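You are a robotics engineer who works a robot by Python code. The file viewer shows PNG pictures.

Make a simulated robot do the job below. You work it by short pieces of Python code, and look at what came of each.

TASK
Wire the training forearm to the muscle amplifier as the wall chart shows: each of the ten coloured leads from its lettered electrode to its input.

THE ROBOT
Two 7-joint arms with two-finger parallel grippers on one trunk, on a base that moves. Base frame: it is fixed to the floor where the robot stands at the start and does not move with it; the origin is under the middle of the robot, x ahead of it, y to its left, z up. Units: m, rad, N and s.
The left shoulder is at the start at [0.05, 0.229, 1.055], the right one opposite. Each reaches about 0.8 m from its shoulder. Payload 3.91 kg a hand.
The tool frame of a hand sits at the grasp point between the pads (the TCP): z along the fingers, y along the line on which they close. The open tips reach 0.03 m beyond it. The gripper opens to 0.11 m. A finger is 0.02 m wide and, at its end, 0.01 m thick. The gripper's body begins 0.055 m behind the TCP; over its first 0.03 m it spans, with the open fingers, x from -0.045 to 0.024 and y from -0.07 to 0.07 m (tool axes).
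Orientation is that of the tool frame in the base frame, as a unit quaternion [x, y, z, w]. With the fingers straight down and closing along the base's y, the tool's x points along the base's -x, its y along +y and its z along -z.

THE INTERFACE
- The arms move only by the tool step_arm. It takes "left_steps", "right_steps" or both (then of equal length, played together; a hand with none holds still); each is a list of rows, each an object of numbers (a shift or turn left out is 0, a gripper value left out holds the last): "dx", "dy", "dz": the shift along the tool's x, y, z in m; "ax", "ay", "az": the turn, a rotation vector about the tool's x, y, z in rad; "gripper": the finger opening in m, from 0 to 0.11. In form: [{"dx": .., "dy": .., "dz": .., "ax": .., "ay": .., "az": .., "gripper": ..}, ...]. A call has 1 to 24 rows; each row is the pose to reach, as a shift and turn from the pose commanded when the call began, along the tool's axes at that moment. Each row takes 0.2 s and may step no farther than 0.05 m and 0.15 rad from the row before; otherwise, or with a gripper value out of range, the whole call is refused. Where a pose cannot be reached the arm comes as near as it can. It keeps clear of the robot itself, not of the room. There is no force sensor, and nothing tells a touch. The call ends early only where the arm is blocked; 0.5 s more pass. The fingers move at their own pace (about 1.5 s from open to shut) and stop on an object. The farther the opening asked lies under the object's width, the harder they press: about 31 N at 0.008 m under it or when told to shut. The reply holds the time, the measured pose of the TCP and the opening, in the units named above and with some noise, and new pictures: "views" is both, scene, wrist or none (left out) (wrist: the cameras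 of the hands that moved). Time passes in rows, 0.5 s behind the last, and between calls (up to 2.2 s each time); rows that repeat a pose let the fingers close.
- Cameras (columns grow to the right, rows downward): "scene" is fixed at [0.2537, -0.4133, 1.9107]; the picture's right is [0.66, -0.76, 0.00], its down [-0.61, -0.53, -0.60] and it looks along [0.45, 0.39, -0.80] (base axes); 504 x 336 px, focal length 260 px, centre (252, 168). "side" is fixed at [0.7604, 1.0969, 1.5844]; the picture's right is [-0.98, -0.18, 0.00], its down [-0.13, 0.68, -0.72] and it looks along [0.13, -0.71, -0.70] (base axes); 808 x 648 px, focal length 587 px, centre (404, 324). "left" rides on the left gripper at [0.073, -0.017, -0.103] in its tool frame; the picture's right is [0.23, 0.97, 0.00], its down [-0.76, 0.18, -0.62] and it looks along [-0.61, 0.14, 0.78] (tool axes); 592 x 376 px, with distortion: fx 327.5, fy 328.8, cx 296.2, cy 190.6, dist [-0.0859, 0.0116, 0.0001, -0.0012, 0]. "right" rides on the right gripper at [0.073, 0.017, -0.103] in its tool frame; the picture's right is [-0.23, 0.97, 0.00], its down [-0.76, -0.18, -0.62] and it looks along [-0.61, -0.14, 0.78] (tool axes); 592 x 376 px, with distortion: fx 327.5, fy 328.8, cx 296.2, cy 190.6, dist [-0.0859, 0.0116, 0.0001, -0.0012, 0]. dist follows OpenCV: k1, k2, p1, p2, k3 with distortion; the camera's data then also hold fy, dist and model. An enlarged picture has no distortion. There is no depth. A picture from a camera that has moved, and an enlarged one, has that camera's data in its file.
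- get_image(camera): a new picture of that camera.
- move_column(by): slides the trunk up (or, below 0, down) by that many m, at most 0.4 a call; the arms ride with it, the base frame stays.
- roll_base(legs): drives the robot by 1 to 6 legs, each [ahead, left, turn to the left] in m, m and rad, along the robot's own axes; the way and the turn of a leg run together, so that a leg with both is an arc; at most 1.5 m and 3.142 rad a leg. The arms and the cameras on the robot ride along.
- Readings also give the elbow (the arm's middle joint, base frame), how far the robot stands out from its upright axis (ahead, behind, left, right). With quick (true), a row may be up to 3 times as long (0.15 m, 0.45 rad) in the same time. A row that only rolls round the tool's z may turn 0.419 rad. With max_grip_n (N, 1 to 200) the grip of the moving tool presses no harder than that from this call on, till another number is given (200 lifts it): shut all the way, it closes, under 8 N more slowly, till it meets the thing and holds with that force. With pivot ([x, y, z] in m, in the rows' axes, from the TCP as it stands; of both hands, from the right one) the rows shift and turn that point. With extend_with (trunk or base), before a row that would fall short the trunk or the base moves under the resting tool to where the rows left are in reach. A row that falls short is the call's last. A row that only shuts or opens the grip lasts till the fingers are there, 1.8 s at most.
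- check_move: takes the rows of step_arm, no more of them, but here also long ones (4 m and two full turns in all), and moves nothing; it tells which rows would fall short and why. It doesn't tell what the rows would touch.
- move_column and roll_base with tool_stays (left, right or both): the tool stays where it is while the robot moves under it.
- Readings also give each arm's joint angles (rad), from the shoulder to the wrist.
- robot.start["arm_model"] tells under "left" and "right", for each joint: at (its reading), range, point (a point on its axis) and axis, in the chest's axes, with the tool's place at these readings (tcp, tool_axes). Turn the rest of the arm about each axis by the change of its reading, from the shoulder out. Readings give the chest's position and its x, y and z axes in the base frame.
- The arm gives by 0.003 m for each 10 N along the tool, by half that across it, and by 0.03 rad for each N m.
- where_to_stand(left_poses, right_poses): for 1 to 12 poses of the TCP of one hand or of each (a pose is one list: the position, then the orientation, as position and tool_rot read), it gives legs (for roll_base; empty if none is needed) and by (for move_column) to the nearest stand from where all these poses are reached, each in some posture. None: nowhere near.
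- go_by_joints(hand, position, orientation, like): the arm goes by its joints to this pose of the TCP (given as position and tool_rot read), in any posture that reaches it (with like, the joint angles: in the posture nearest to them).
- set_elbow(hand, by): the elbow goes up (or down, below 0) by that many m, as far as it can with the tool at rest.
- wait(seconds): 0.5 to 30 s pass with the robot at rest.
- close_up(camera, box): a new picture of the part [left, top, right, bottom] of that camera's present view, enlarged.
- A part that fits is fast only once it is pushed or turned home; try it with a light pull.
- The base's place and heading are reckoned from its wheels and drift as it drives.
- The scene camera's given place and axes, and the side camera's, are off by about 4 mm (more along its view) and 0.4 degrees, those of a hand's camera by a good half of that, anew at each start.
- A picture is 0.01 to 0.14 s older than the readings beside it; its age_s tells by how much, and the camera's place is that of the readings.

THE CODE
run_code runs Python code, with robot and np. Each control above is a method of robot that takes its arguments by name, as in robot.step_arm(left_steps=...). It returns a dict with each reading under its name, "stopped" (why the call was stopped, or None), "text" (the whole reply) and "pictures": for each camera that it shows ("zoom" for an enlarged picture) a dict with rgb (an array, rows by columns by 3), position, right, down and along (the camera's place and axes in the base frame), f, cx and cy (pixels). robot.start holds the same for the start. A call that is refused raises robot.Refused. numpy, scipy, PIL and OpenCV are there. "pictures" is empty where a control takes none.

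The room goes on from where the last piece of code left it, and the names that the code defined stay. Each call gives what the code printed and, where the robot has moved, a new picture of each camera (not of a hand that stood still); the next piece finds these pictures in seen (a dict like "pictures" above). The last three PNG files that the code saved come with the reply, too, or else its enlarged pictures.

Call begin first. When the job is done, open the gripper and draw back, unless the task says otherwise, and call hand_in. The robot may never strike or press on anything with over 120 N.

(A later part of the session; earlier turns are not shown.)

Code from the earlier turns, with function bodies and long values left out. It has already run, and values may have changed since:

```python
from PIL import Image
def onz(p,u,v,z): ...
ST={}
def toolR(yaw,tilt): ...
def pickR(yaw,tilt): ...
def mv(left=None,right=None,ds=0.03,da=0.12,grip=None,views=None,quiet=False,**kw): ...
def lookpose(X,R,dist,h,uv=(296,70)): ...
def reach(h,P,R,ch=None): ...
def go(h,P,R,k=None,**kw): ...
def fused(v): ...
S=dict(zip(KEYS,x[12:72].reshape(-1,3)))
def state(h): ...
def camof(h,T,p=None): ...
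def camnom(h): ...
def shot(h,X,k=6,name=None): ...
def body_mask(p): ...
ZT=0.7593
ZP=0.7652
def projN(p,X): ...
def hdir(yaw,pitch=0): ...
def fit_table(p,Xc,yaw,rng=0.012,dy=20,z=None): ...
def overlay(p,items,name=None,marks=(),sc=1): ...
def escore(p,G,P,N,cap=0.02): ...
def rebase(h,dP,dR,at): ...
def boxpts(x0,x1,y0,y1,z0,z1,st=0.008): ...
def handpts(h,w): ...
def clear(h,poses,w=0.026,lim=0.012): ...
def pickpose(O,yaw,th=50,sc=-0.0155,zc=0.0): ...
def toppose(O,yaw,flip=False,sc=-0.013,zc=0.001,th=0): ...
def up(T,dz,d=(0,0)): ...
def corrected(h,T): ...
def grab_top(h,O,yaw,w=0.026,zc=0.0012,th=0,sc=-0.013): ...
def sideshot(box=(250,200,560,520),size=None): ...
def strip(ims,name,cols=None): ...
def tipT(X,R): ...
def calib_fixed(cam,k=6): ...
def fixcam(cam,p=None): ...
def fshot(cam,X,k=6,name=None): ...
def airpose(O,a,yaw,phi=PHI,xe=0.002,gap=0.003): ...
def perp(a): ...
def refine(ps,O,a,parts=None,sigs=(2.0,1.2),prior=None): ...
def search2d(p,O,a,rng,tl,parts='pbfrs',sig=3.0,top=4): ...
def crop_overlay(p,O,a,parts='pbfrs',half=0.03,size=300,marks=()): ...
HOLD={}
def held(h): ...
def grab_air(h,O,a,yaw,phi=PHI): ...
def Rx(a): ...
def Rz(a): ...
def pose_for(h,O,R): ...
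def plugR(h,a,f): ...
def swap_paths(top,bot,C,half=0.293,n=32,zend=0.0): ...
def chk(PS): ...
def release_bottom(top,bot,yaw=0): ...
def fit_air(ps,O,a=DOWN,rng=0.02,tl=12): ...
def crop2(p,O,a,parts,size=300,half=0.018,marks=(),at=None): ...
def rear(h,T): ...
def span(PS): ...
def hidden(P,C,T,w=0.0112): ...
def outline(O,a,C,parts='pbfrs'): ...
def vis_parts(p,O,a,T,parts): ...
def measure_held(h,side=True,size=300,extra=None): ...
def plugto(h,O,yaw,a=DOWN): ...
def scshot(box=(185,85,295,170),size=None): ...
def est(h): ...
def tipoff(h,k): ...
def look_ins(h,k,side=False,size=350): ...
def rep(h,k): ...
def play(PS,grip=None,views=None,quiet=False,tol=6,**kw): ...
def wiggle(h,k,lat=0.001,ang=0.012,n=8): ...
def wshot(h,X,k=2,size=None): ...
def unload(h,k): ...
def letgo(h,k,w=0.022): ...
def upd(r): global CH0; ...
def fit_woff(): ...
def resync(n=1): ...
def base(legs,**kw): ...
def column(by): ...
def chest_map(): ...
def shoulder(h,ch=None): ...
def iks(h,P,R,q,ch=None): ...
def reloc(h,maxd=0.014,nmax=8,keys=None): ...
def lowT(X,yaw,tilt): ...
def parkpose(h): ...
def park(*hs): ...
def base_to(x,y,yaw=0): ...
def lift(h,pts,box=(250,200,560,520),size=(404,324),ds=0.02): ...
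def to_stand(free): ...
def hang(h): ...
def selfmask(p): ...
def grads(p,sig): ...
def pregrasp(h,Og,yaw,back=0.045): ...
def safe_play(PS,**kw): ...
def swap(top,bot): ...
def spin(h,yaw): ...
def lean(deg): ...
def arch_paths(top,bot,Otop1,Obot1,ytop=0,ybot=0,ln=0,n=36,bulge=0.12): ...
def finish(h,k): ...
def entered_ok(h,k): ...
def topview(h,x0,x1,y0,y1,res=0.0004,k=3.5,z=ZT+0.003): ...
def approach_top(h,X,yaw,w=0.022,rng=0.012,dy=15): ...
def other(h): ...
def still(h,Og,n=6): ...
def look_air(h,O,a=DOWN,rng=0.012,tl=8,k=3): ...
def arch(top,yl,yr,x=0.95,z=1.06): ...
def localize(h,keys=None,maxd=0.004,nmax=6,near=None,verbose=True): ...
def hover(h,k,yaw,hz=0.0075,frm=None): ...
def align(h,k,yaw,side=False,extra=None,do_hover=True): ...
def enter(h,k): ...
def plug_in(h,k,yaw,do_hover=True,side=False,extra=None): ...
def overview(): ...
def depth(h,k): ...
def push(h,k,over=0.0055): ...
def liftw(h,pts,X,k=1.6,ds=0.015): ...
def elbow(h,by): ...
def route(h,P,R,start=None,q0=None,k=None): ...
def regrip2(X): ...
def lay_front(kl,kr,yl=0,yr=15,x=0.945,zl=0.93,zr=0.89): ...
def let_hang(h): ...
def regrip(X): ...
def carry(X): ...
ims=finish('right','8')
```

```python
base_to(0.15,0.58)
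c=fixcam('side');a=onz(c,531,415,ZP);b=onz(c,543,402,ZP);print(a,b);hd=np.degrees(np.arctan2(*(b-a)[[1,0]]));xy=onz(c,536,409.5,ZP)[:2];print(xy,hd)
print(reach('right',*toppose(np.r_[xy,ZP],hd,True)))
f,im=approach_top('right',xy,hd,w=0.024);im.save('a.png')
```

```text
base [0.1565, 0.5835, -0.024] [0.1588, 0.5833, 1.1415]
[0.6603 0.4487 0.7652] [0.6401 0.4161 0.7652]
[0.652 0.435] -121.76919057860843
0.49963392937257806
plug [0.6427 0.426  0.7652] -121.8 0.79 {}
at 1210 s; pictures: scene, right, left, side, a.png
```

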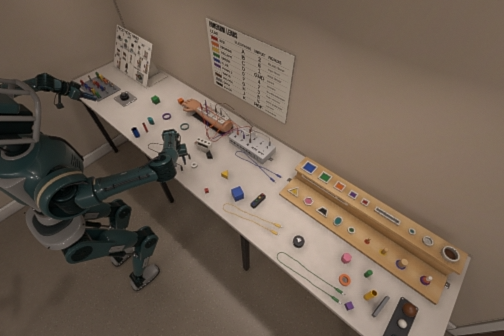

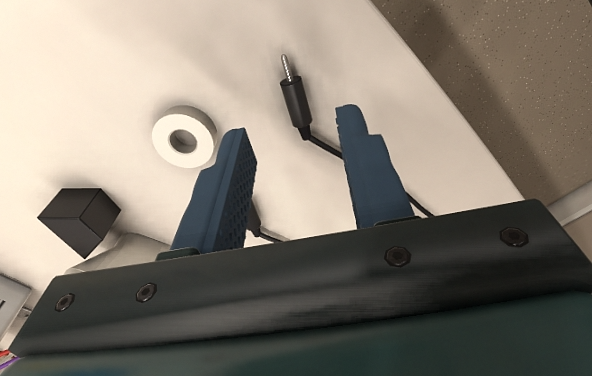

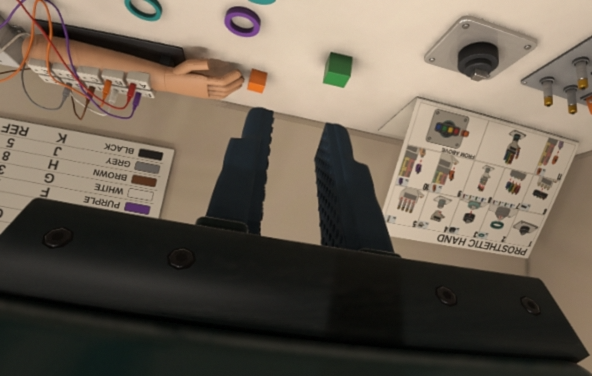

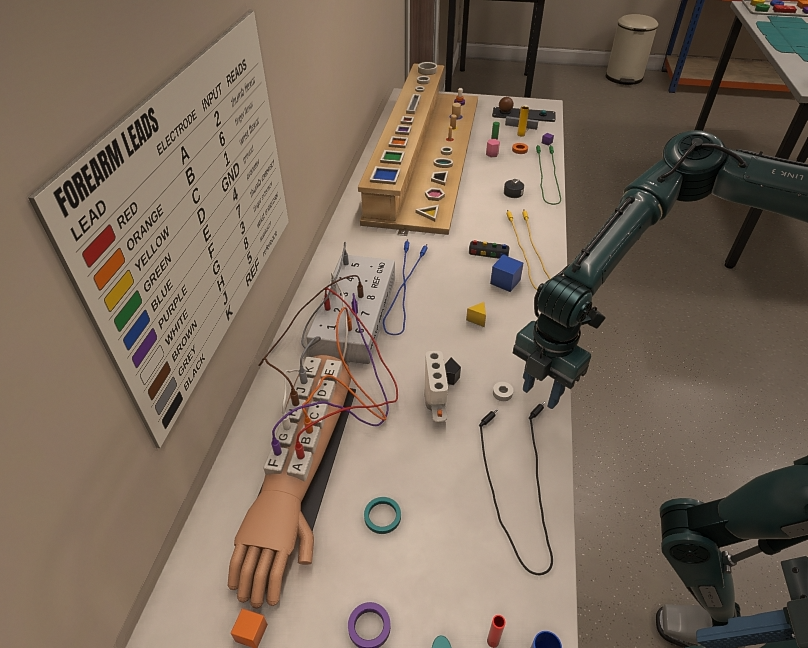

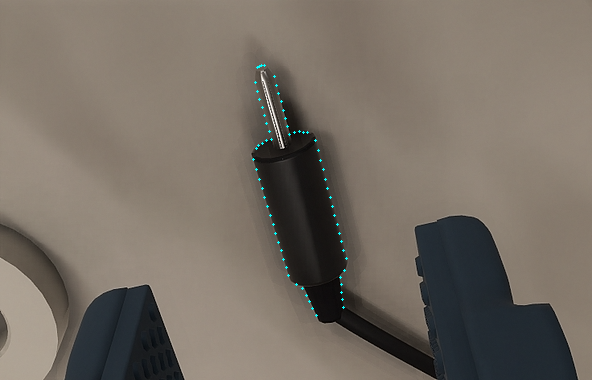

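```python
HOLD['right']=grab_top('right',f[0],f[1],w=0.024,zc=0.0012)
ims=lift('right',[([0.65,0.455,0.82],pickR(-121,0)),([0.66,0.52,0.92],pickR(-95,15)),([0.665,0.57,1.02],pickR(-60,35)),([0.68,0.60,1.11],pickR(-25,55)),([0.70,0.59,1.20],pickR(0,62)),([0.715,0.55,1.29],pickR(0,70))],box=(400,330,620,640),size=(330,465),ds=0.012)
strip(ims,'a.png',3);print(ST['right_width'])
```

```text
grabbed 0.0106 [-0.4  0.2 -0.1]
0.0106
at 1226 s; pictures: scene, right, side, a.png
```

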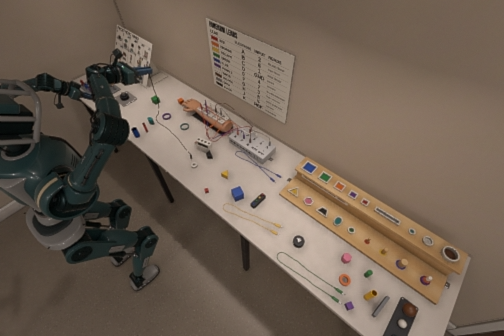

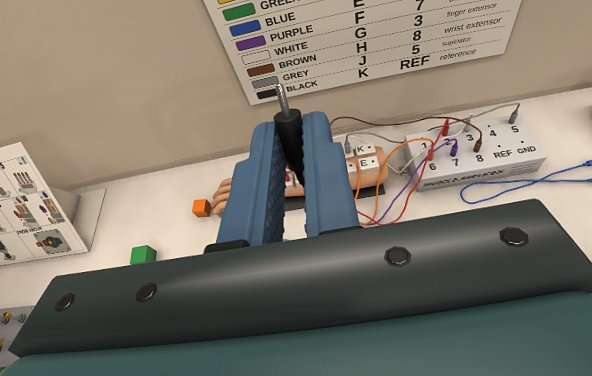

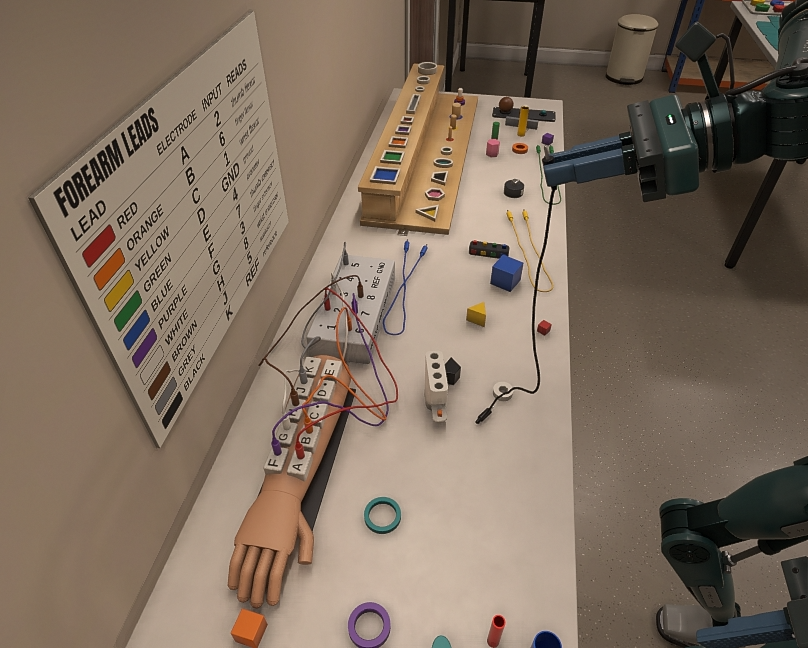

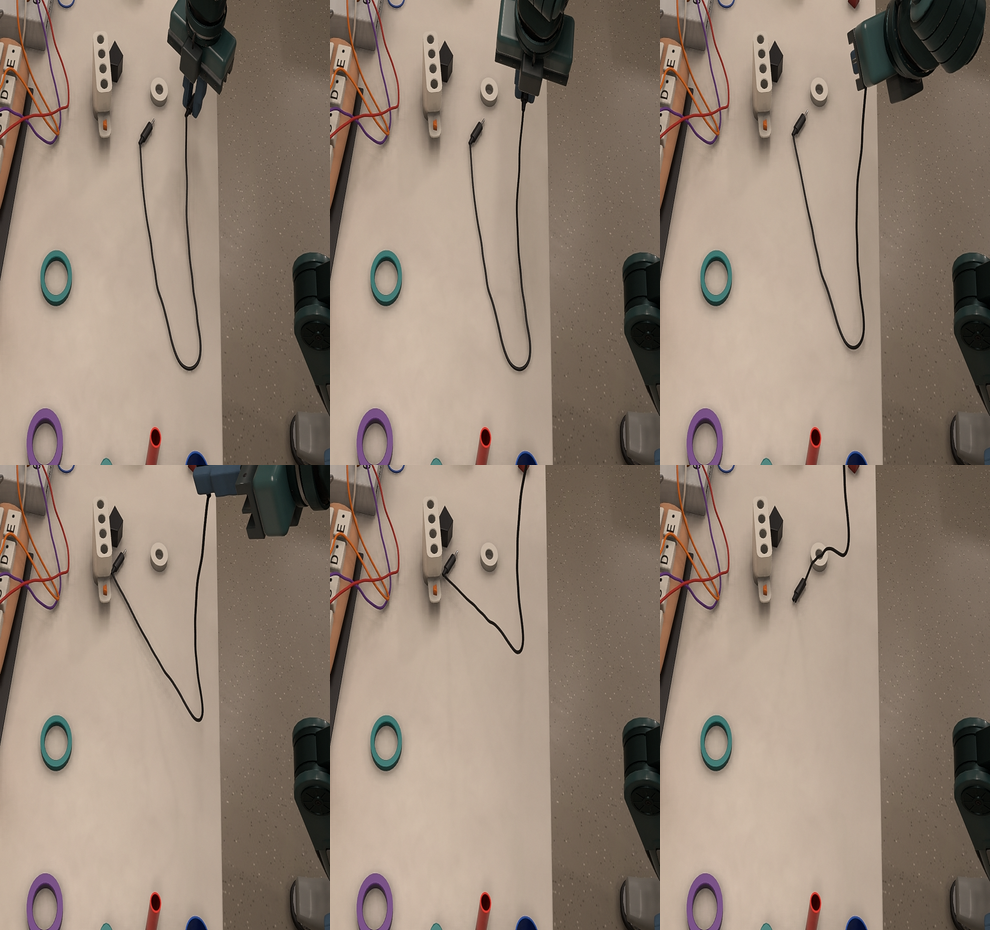

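```python
ims=lift('right',[([0.73,0.53,1.34],pickR(0,75)),([0.735,0.52,1.39],pickR(0,82)),([0.735,0.52,1.45],pickR(0,90))],box=(400,300,620,520),size=(330,330),ds=0.008);strip(ims,'c.png')
carry('right');ims=regrip('right');print(ST['left_width'],ST['right_width'])
```

```text
base [0.4082, 0.3954, -0.03] [0.4078, 0.3957, 1.1422]
left reloc ['C', 'D', 'E', 'K'] [-0.2  3.4  1.3 -1.9 -0.5  4.8] res 2.7
left reloc ['C', 'D', 'E', 'K'] [ 0.5 -0.3  0.3  0.4 -2.2 -2.2] res 1.3
air [0.894  0.4172 0.9391] [ 0.029 -0.01  -1.   ] score 0.69 0.87
air [0.8817 0.4209 0.9375] [ 0.006 -0.005 -1.   ] score 0.83 0.93
air [0.8814 0.421  0.9375] [ 0.006 -0.006 -1.   ] score 0.84 0.93
clear {}
before closing [ 7.2  0.7 35.5] [ 0.642 -0.005  0.767]
width 0.0103
left held [ 7.   0.1 35.4] [0.633 0.    0.774] tip moved [0.2 0.1 0.1] score 0.74 [33]
right elbow [0.7443, 0.15, 1.0481] [ 1.3   0.09 -2.02  2.   -0.32 -2.01  1.9 ] [-0.5  1.1  0.3]
air [0.8841 0.4183 0.9363] [-0.006 -0.028 -1.   ] score 0.86 0.93
air [0.884  0.4183 0.9364] [-0.006 -0.026 -1.   ] score 0.86 0.93
clear {}
before closing [ 8.4  0.9 36.3] [0.642 0.    0.767]
width 0.0105
right held [ 8.4  0.1 36.4] [0.638 0.002 0.77 ] tip moved [ 0.1  0.2 -0.1] score 0.81 [34, 40]
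0.0102 0.0105
at 1300 s; pictures: scene, right, left, side, c.png, a.png
```

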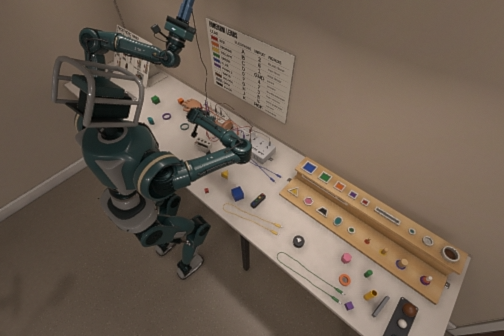

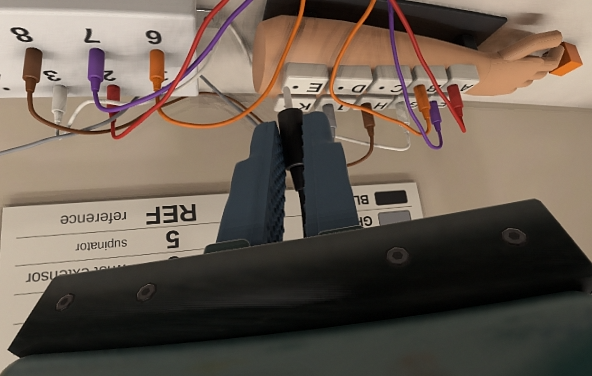

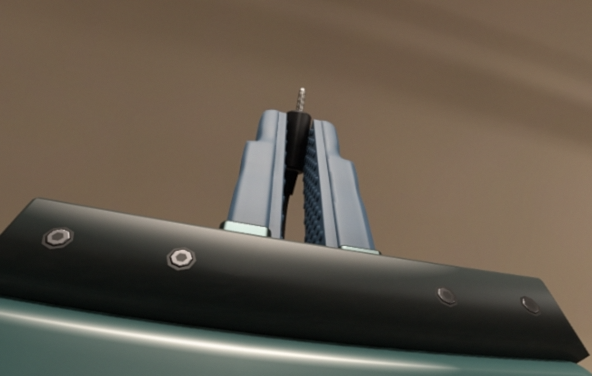

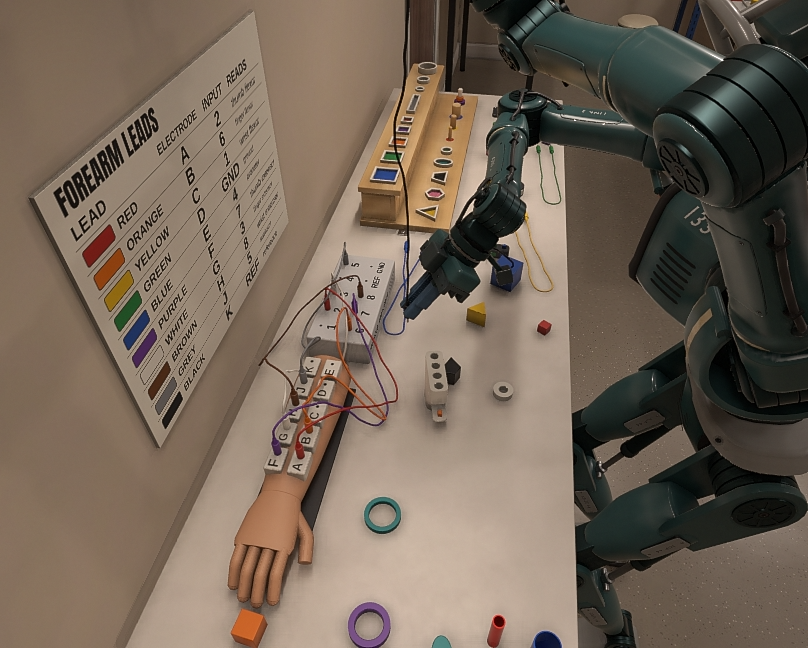

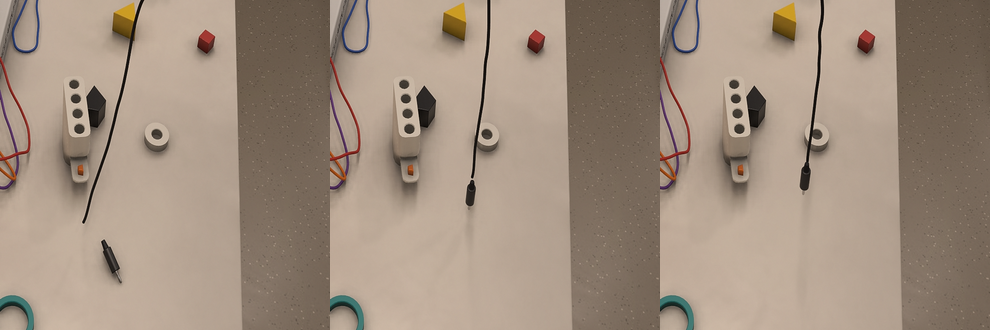

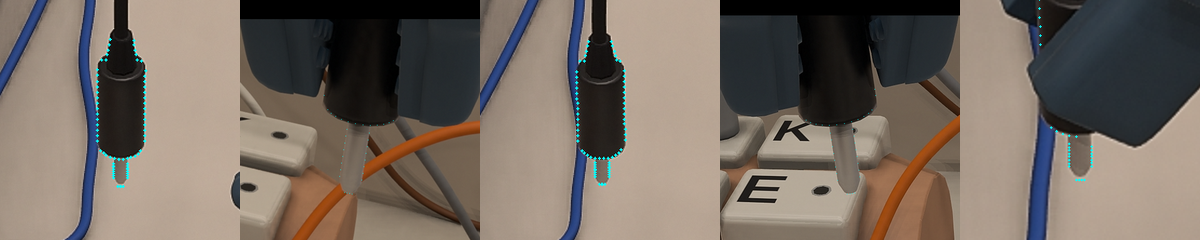

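```python
ims=arch('left',S['K'][1]+0.01,S['REF'][1]-0.02)
strip([sideshot((230,160,500,460),(540,600))],'a.png')
```

```text
left held [ 6.8  0.3 35. ] [ 0.644 -0.001  0.765] tip moved [-0.3 -0.1  0.5] score 0.69 [32, 33]
at 1312 s; pictures: scene, right, left, side, a.png
```

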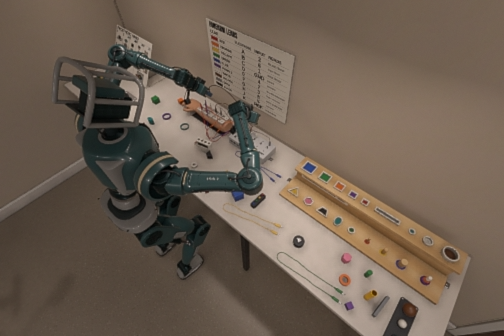

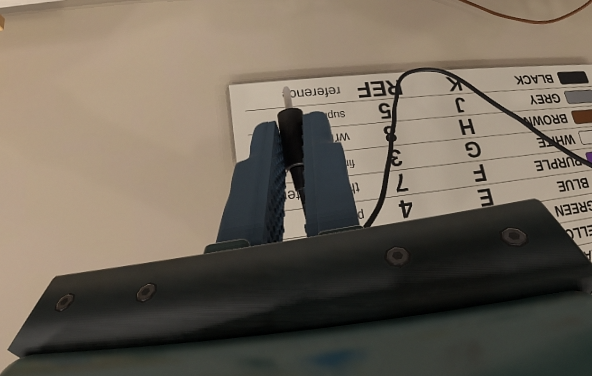

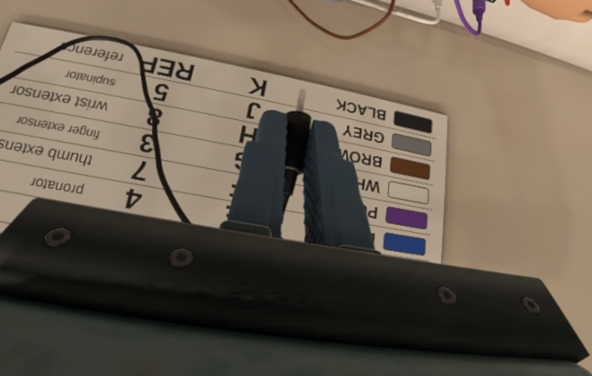

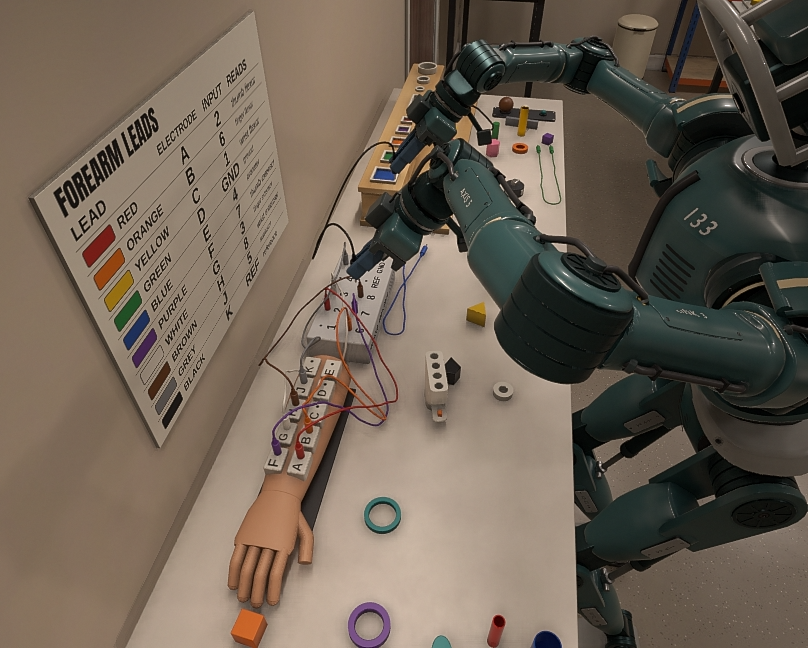

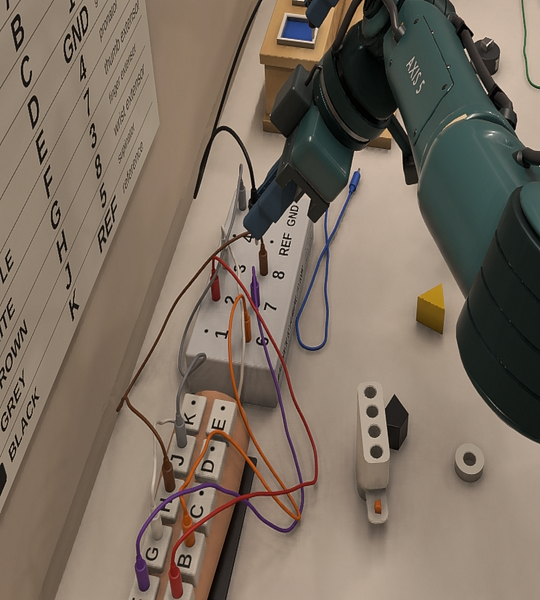

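```python
mv(left=plugto('left',[1.02,S['K'][1],1.0],0),right=plugto('right',[1.0,S['REF'][1]-0.015,0.99],15),ds=0.02,quiet=True)
mv(left=plugto('left',[1.03,S['K'][1],0.945],0),right=plugto('right',[1.0,S['REF'][1]-0.015,0.93],15),ds=0.015,quiet=True)
mv(left=plugto('left',[1.028,S['K'][1],0.90],0),right=plugto('right',[1.0,S['REF'][1]-0.015,0.90],15),ds=0.008,quiet=True)
ims=[wshot('left',S['K']+[0,0,0.03],1.8,(700,445))]
mv(left=plugto('left',[1.034,S['K'][1],0.878],0),ds=0.005,quiet=True)
ims.append(wshot('left',S['K']+[0,0,0.02],1.8,(700,445)));strip(ims,'a.png')
```

```text
at 1318 s; pictures: scene, right, left, side, a.png
```

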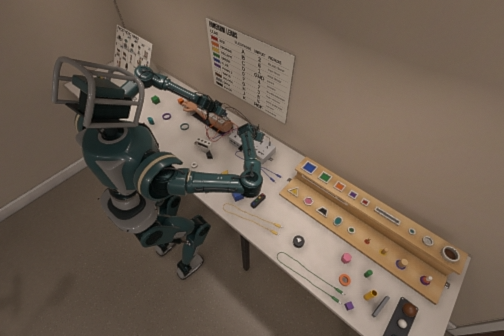

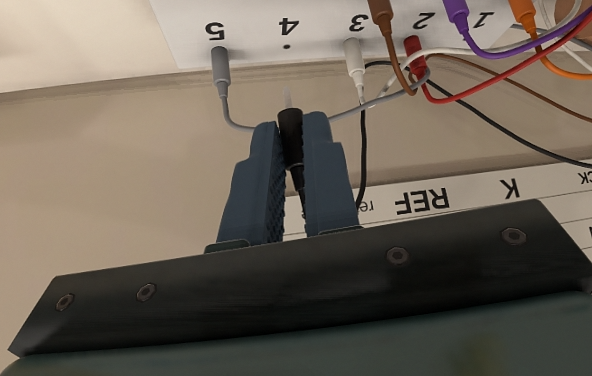

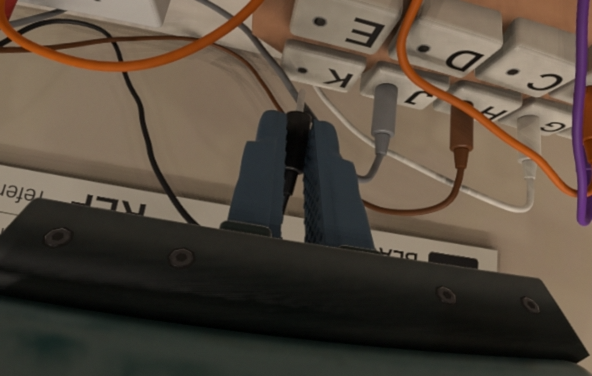

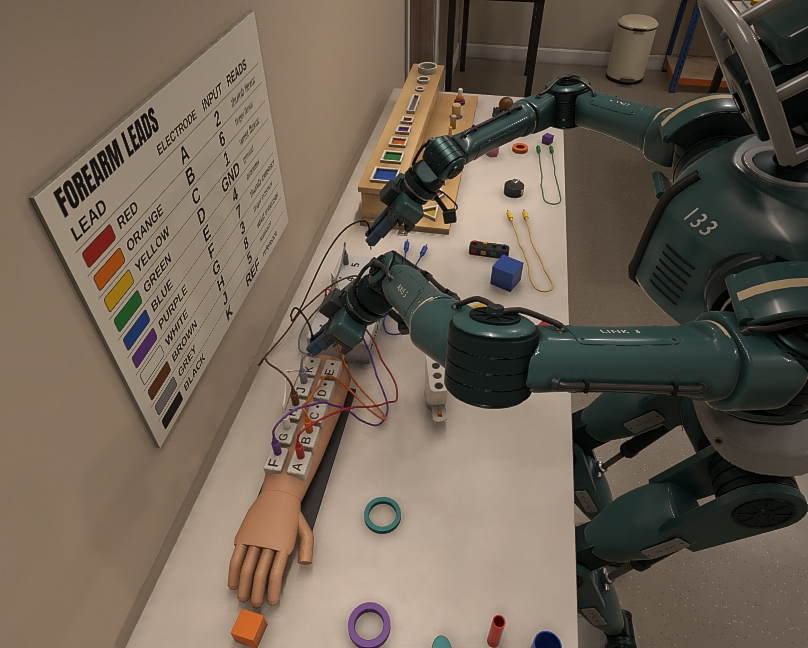

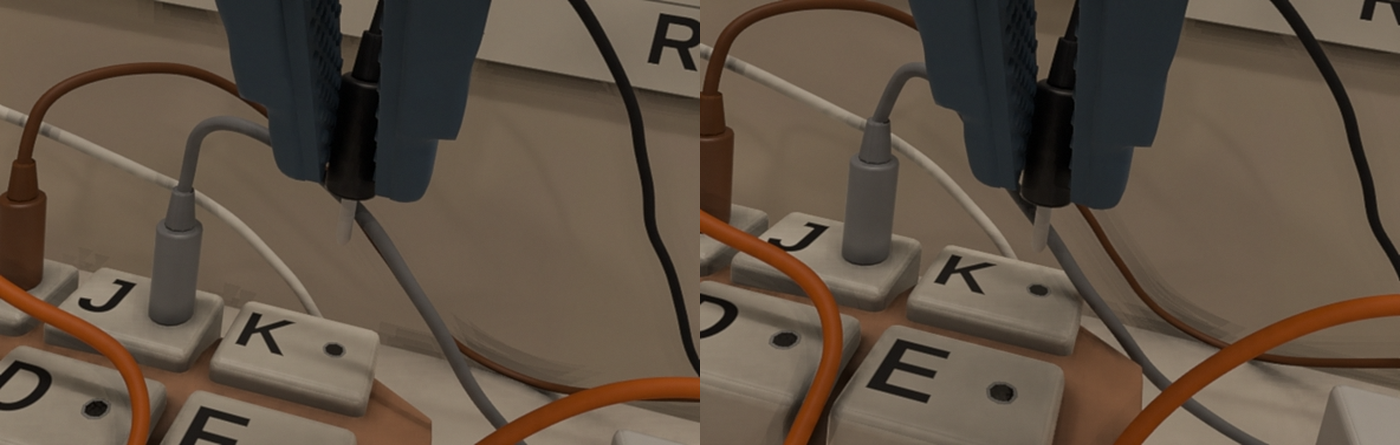

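```python
ims=align('left','K',0,do_hover=False)
strip([wshot('left',S['K']+[0,0,0.012],3,(700,445)),Image.fromarray(fshot('side',S['K']+[0,0,0.01],10)['rgb']).resize((555,445))],'a.png')
```

```text
left loc ['K', 'E', 'D', 'C'] [ 0.1 -0.3  0.6  0.3 -0.2 -0.1] res 0.5
left held [ 6.8  0.1 35. ] [0.635 0.003 0.772] tip moved [ 0.2 -0.1 -0. ] score 0.74 [32]
off [[0.2, 0.7, 8.0], [-0.2, -0.4, 5.6]] [-0.2 -0.1  2.5]
at 1320 s; pictures: scene, left, side, a.png
```

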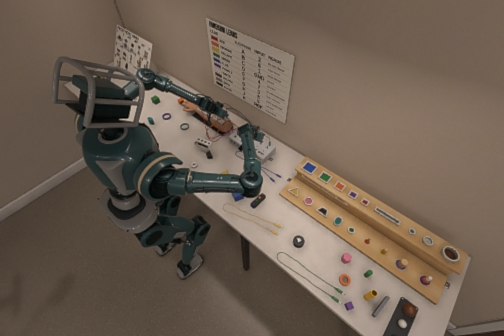

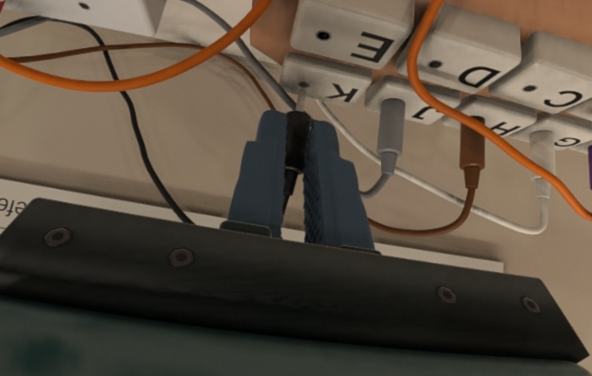

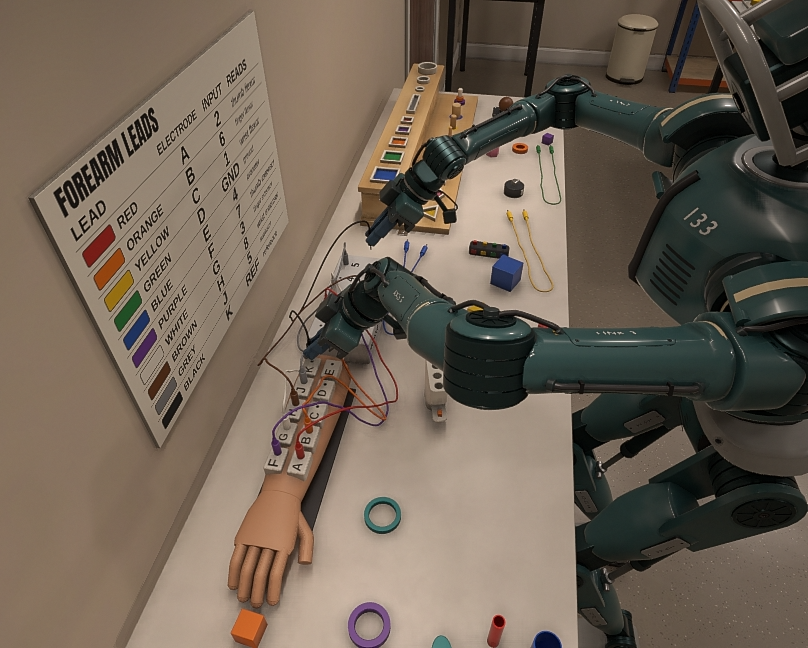

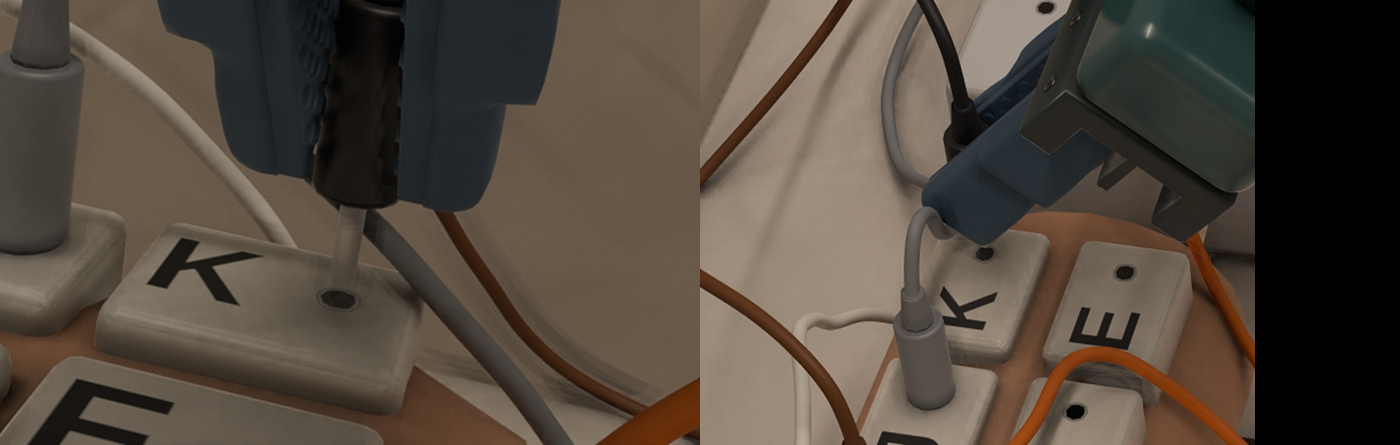

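```python
ims=enter('left','K');print(entered_ok('left','K'))
if entered_ok('left','K'):
    ims+=finish('left','K')
strip(ims,'a.png')
```

```text
entered [ 0.33  0.06 -2.81]
True
push 0.0055 [  0.4    0.17 -14.83] -14.63 4
push 0.0065 [  0.44   0.16 -14.84] -14.62 4
light pull [  0.37   0.17 -14.81]
at 1334 s; pictures: scene, left, side, a.png
```

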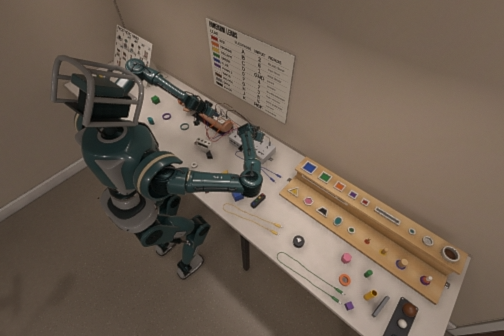

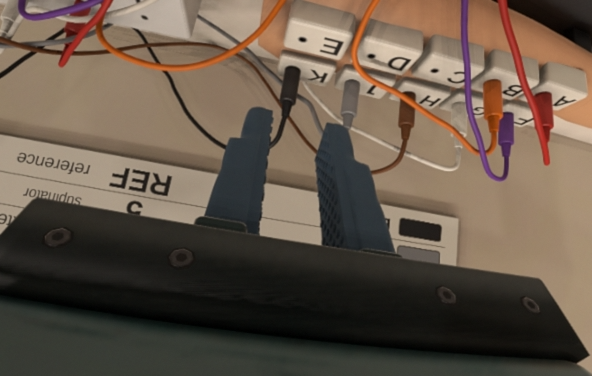

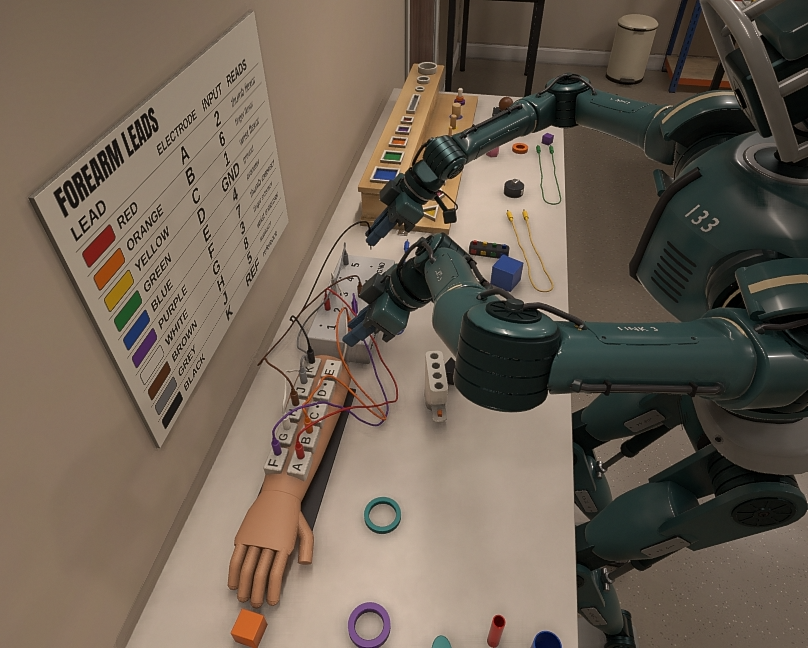

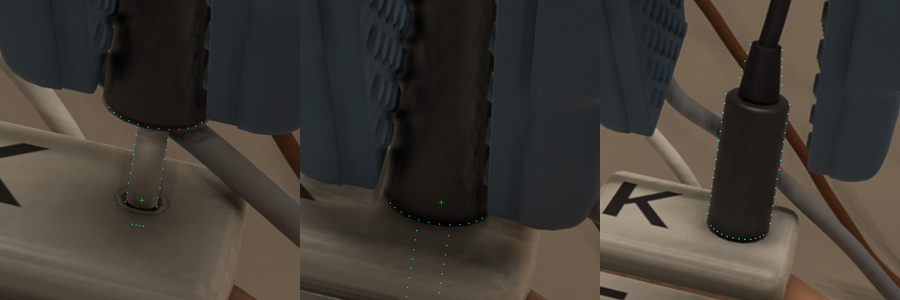

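```python
park('left')
ims=plug_in('right','REF',15);strip(ims,'a.png');overview()
```

```text
right loc ['REF', 'GND'] [-0.2 -0.  -1.1 -0.2  0.1  0.1] res 0.2
right held [ 8.4  0.1 36.4] [ 0.629 -0.006  0.778] tip moved [ 0.2 -0.1 -0. ] score 0.81 [35]
off [[0.6, -0.7, 6.7], [0.1, 0.0, 4.0]] [-0.   0.1  2.8]
entered [-0.37  0.09 -2.17]
push 0.0055 [  0.3   -0.06 -14.23] -14.1 1
light pull [ -0.16   0.03 -13.96]
at 1357 s; pictures: scene, right, left, side, a.png, b.png
```

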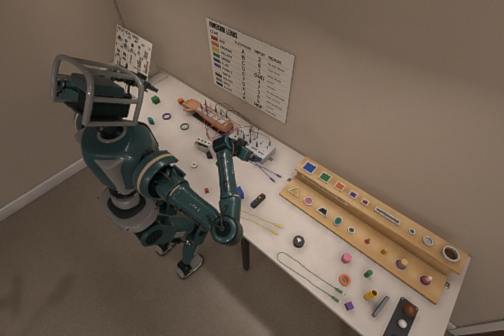

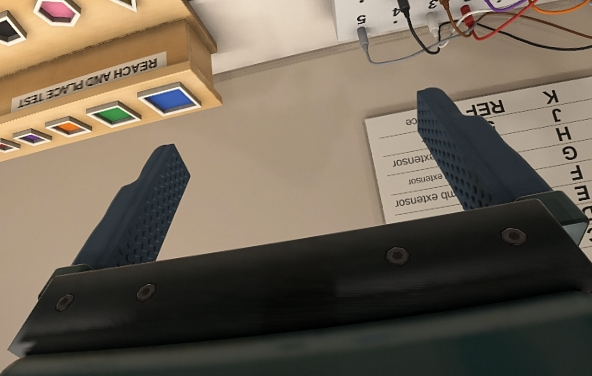

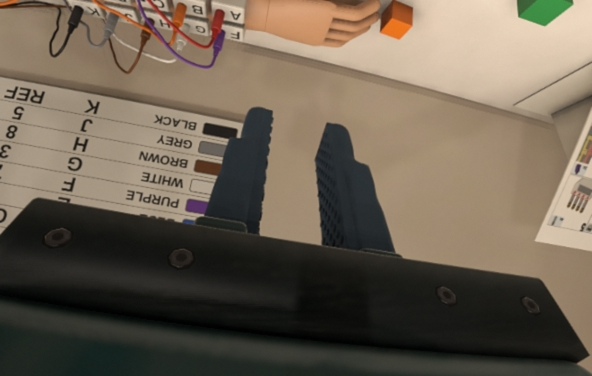

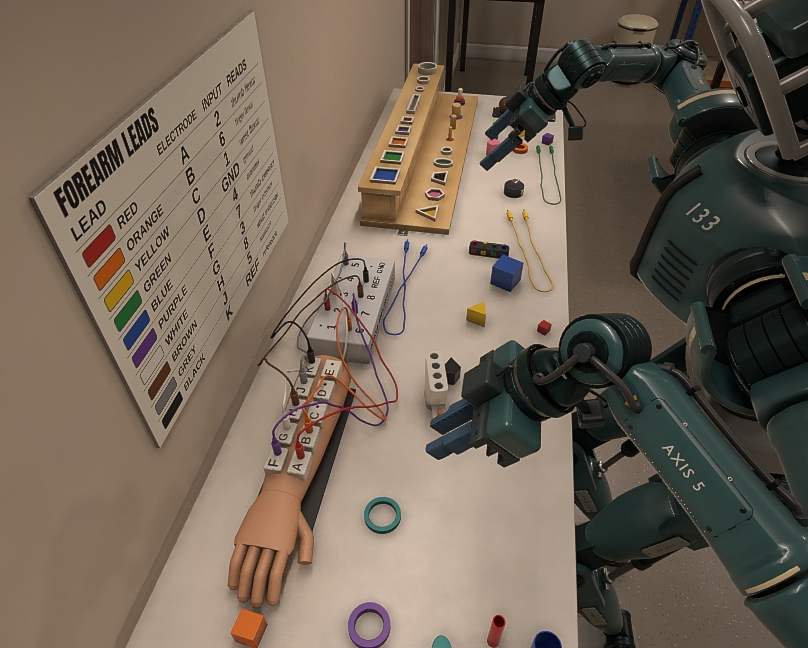

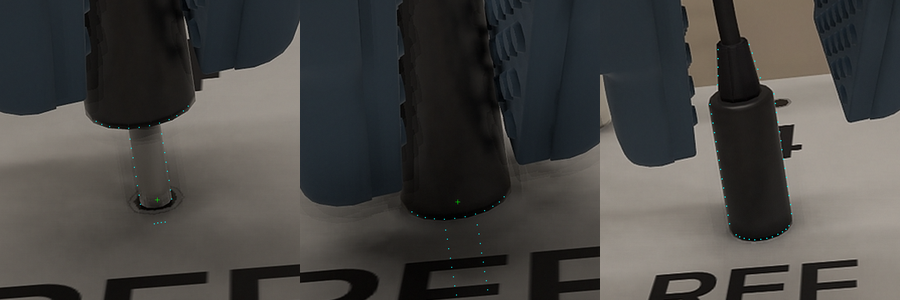

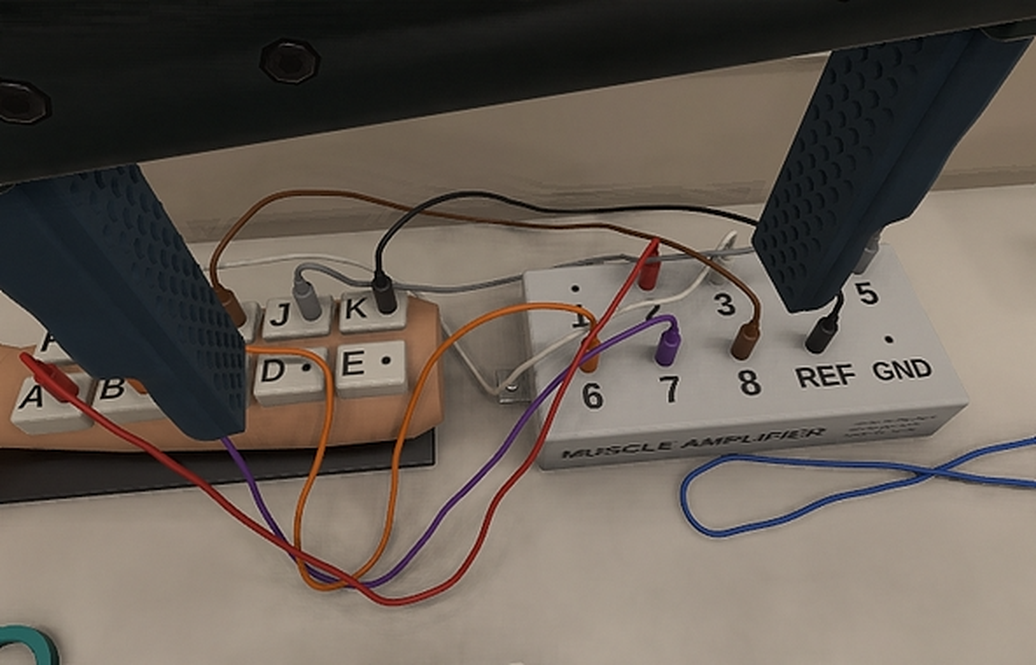

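```python
X=np.array([0.93,0.12,ZT])
go('right',*lookpose(X,toolR(0,0),0.30,'right',(296,100)),grip={'right':0.11},quiet=True)
topview('right',0.84,1.02,-0.08,0.34,0.0003,3).save('a.png')
```

```text
at 1359 s; pictures: scene, right, side, a.png
```

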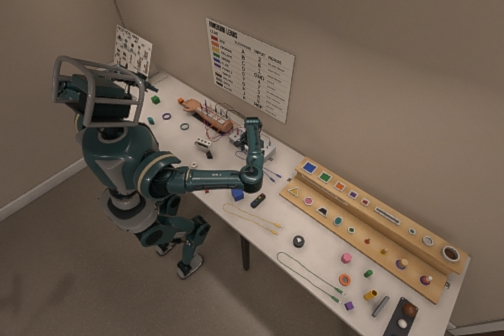

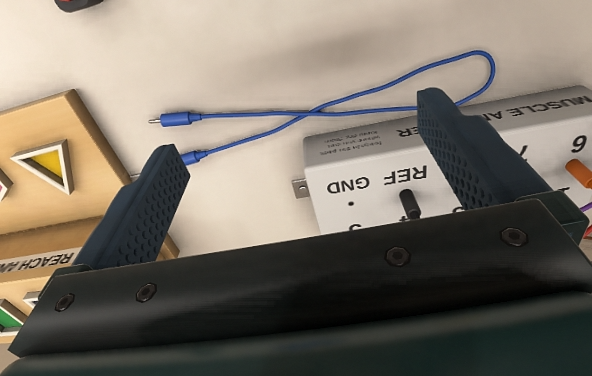

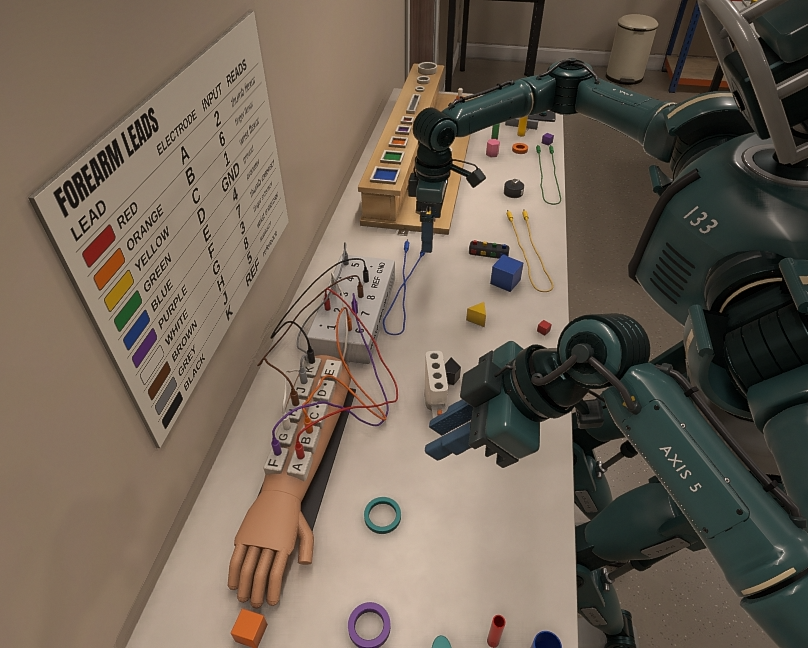

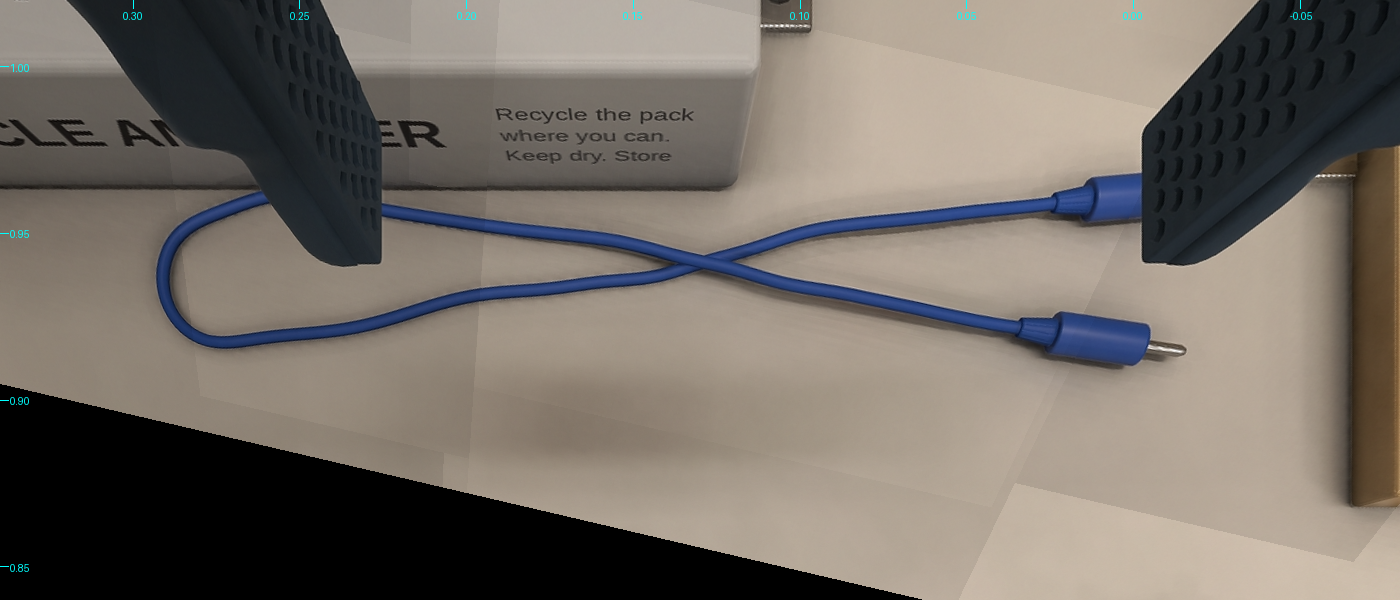

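```python
xy=np.array([0.9185,0.010]);hd=-98
O=np.r_[xy,ZP]+hdir(hd)*0.013
print(reach('right',*toppose(O,hd,True)),clear('right',[toppose(O,hd,True)],0.05,0.03))
f,im=approach_top('right',xy,hd,w=0.024);im.save('a.png')
```

```text
0.5231461218919486 {}
plug [0.9151 0.001  0.7652] -99.2 0.74 {}
at 1363 s; pictures: scene, right, side, a.png
```

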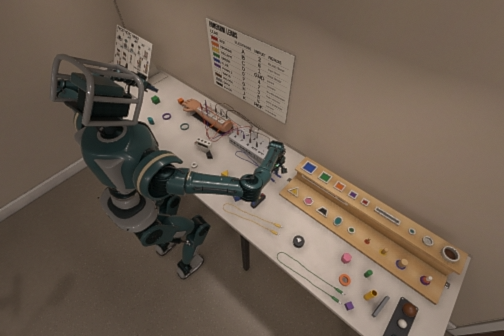

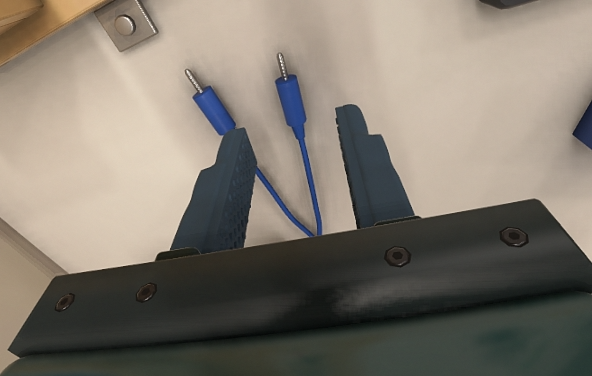

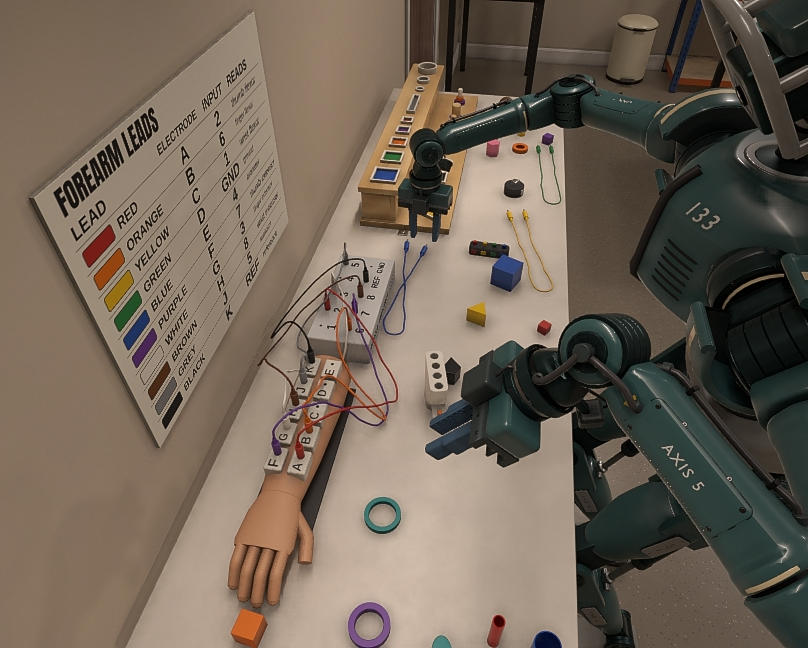

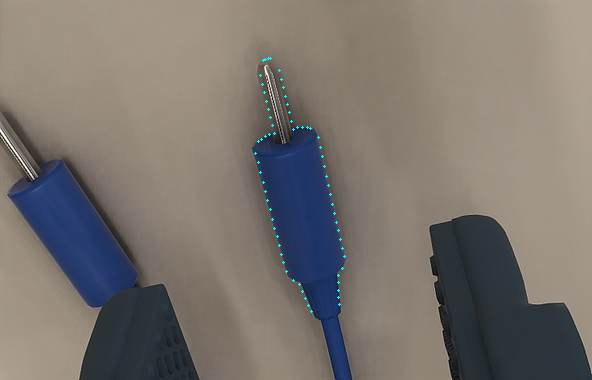

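```python
HOLD['right']=grab_top('right',f[0],f[1],w=0.024,zc=0.0012)
ims=lift('right',[([0.915,0.025,0.82],pickR(-99,0)),([0.915,0.07,0.92],pickR(-85,15)),([0.91,0.11,1.02],pickR(-55,35)),([0.905,0.13,1.11],pickR(-25,55)),([0.905,0.12,1.20],pickR(0,62)),([0.91,0.10,1.28],pickR(0,70)),([0.915,0.08,1.35],pickR(0,80)),([0.915,0.08,1.45],pickR(0,90))],box=(330,150,530,380),size=(300,345),ds=0.011)
strip(ims,'a.png',4);print(ST['right_width'])
```

```text
grabbed 0.0107 [-0.2  1.6  0.5]
0.0107
at 1384 s; pictures: scene, right, side, a.png
```

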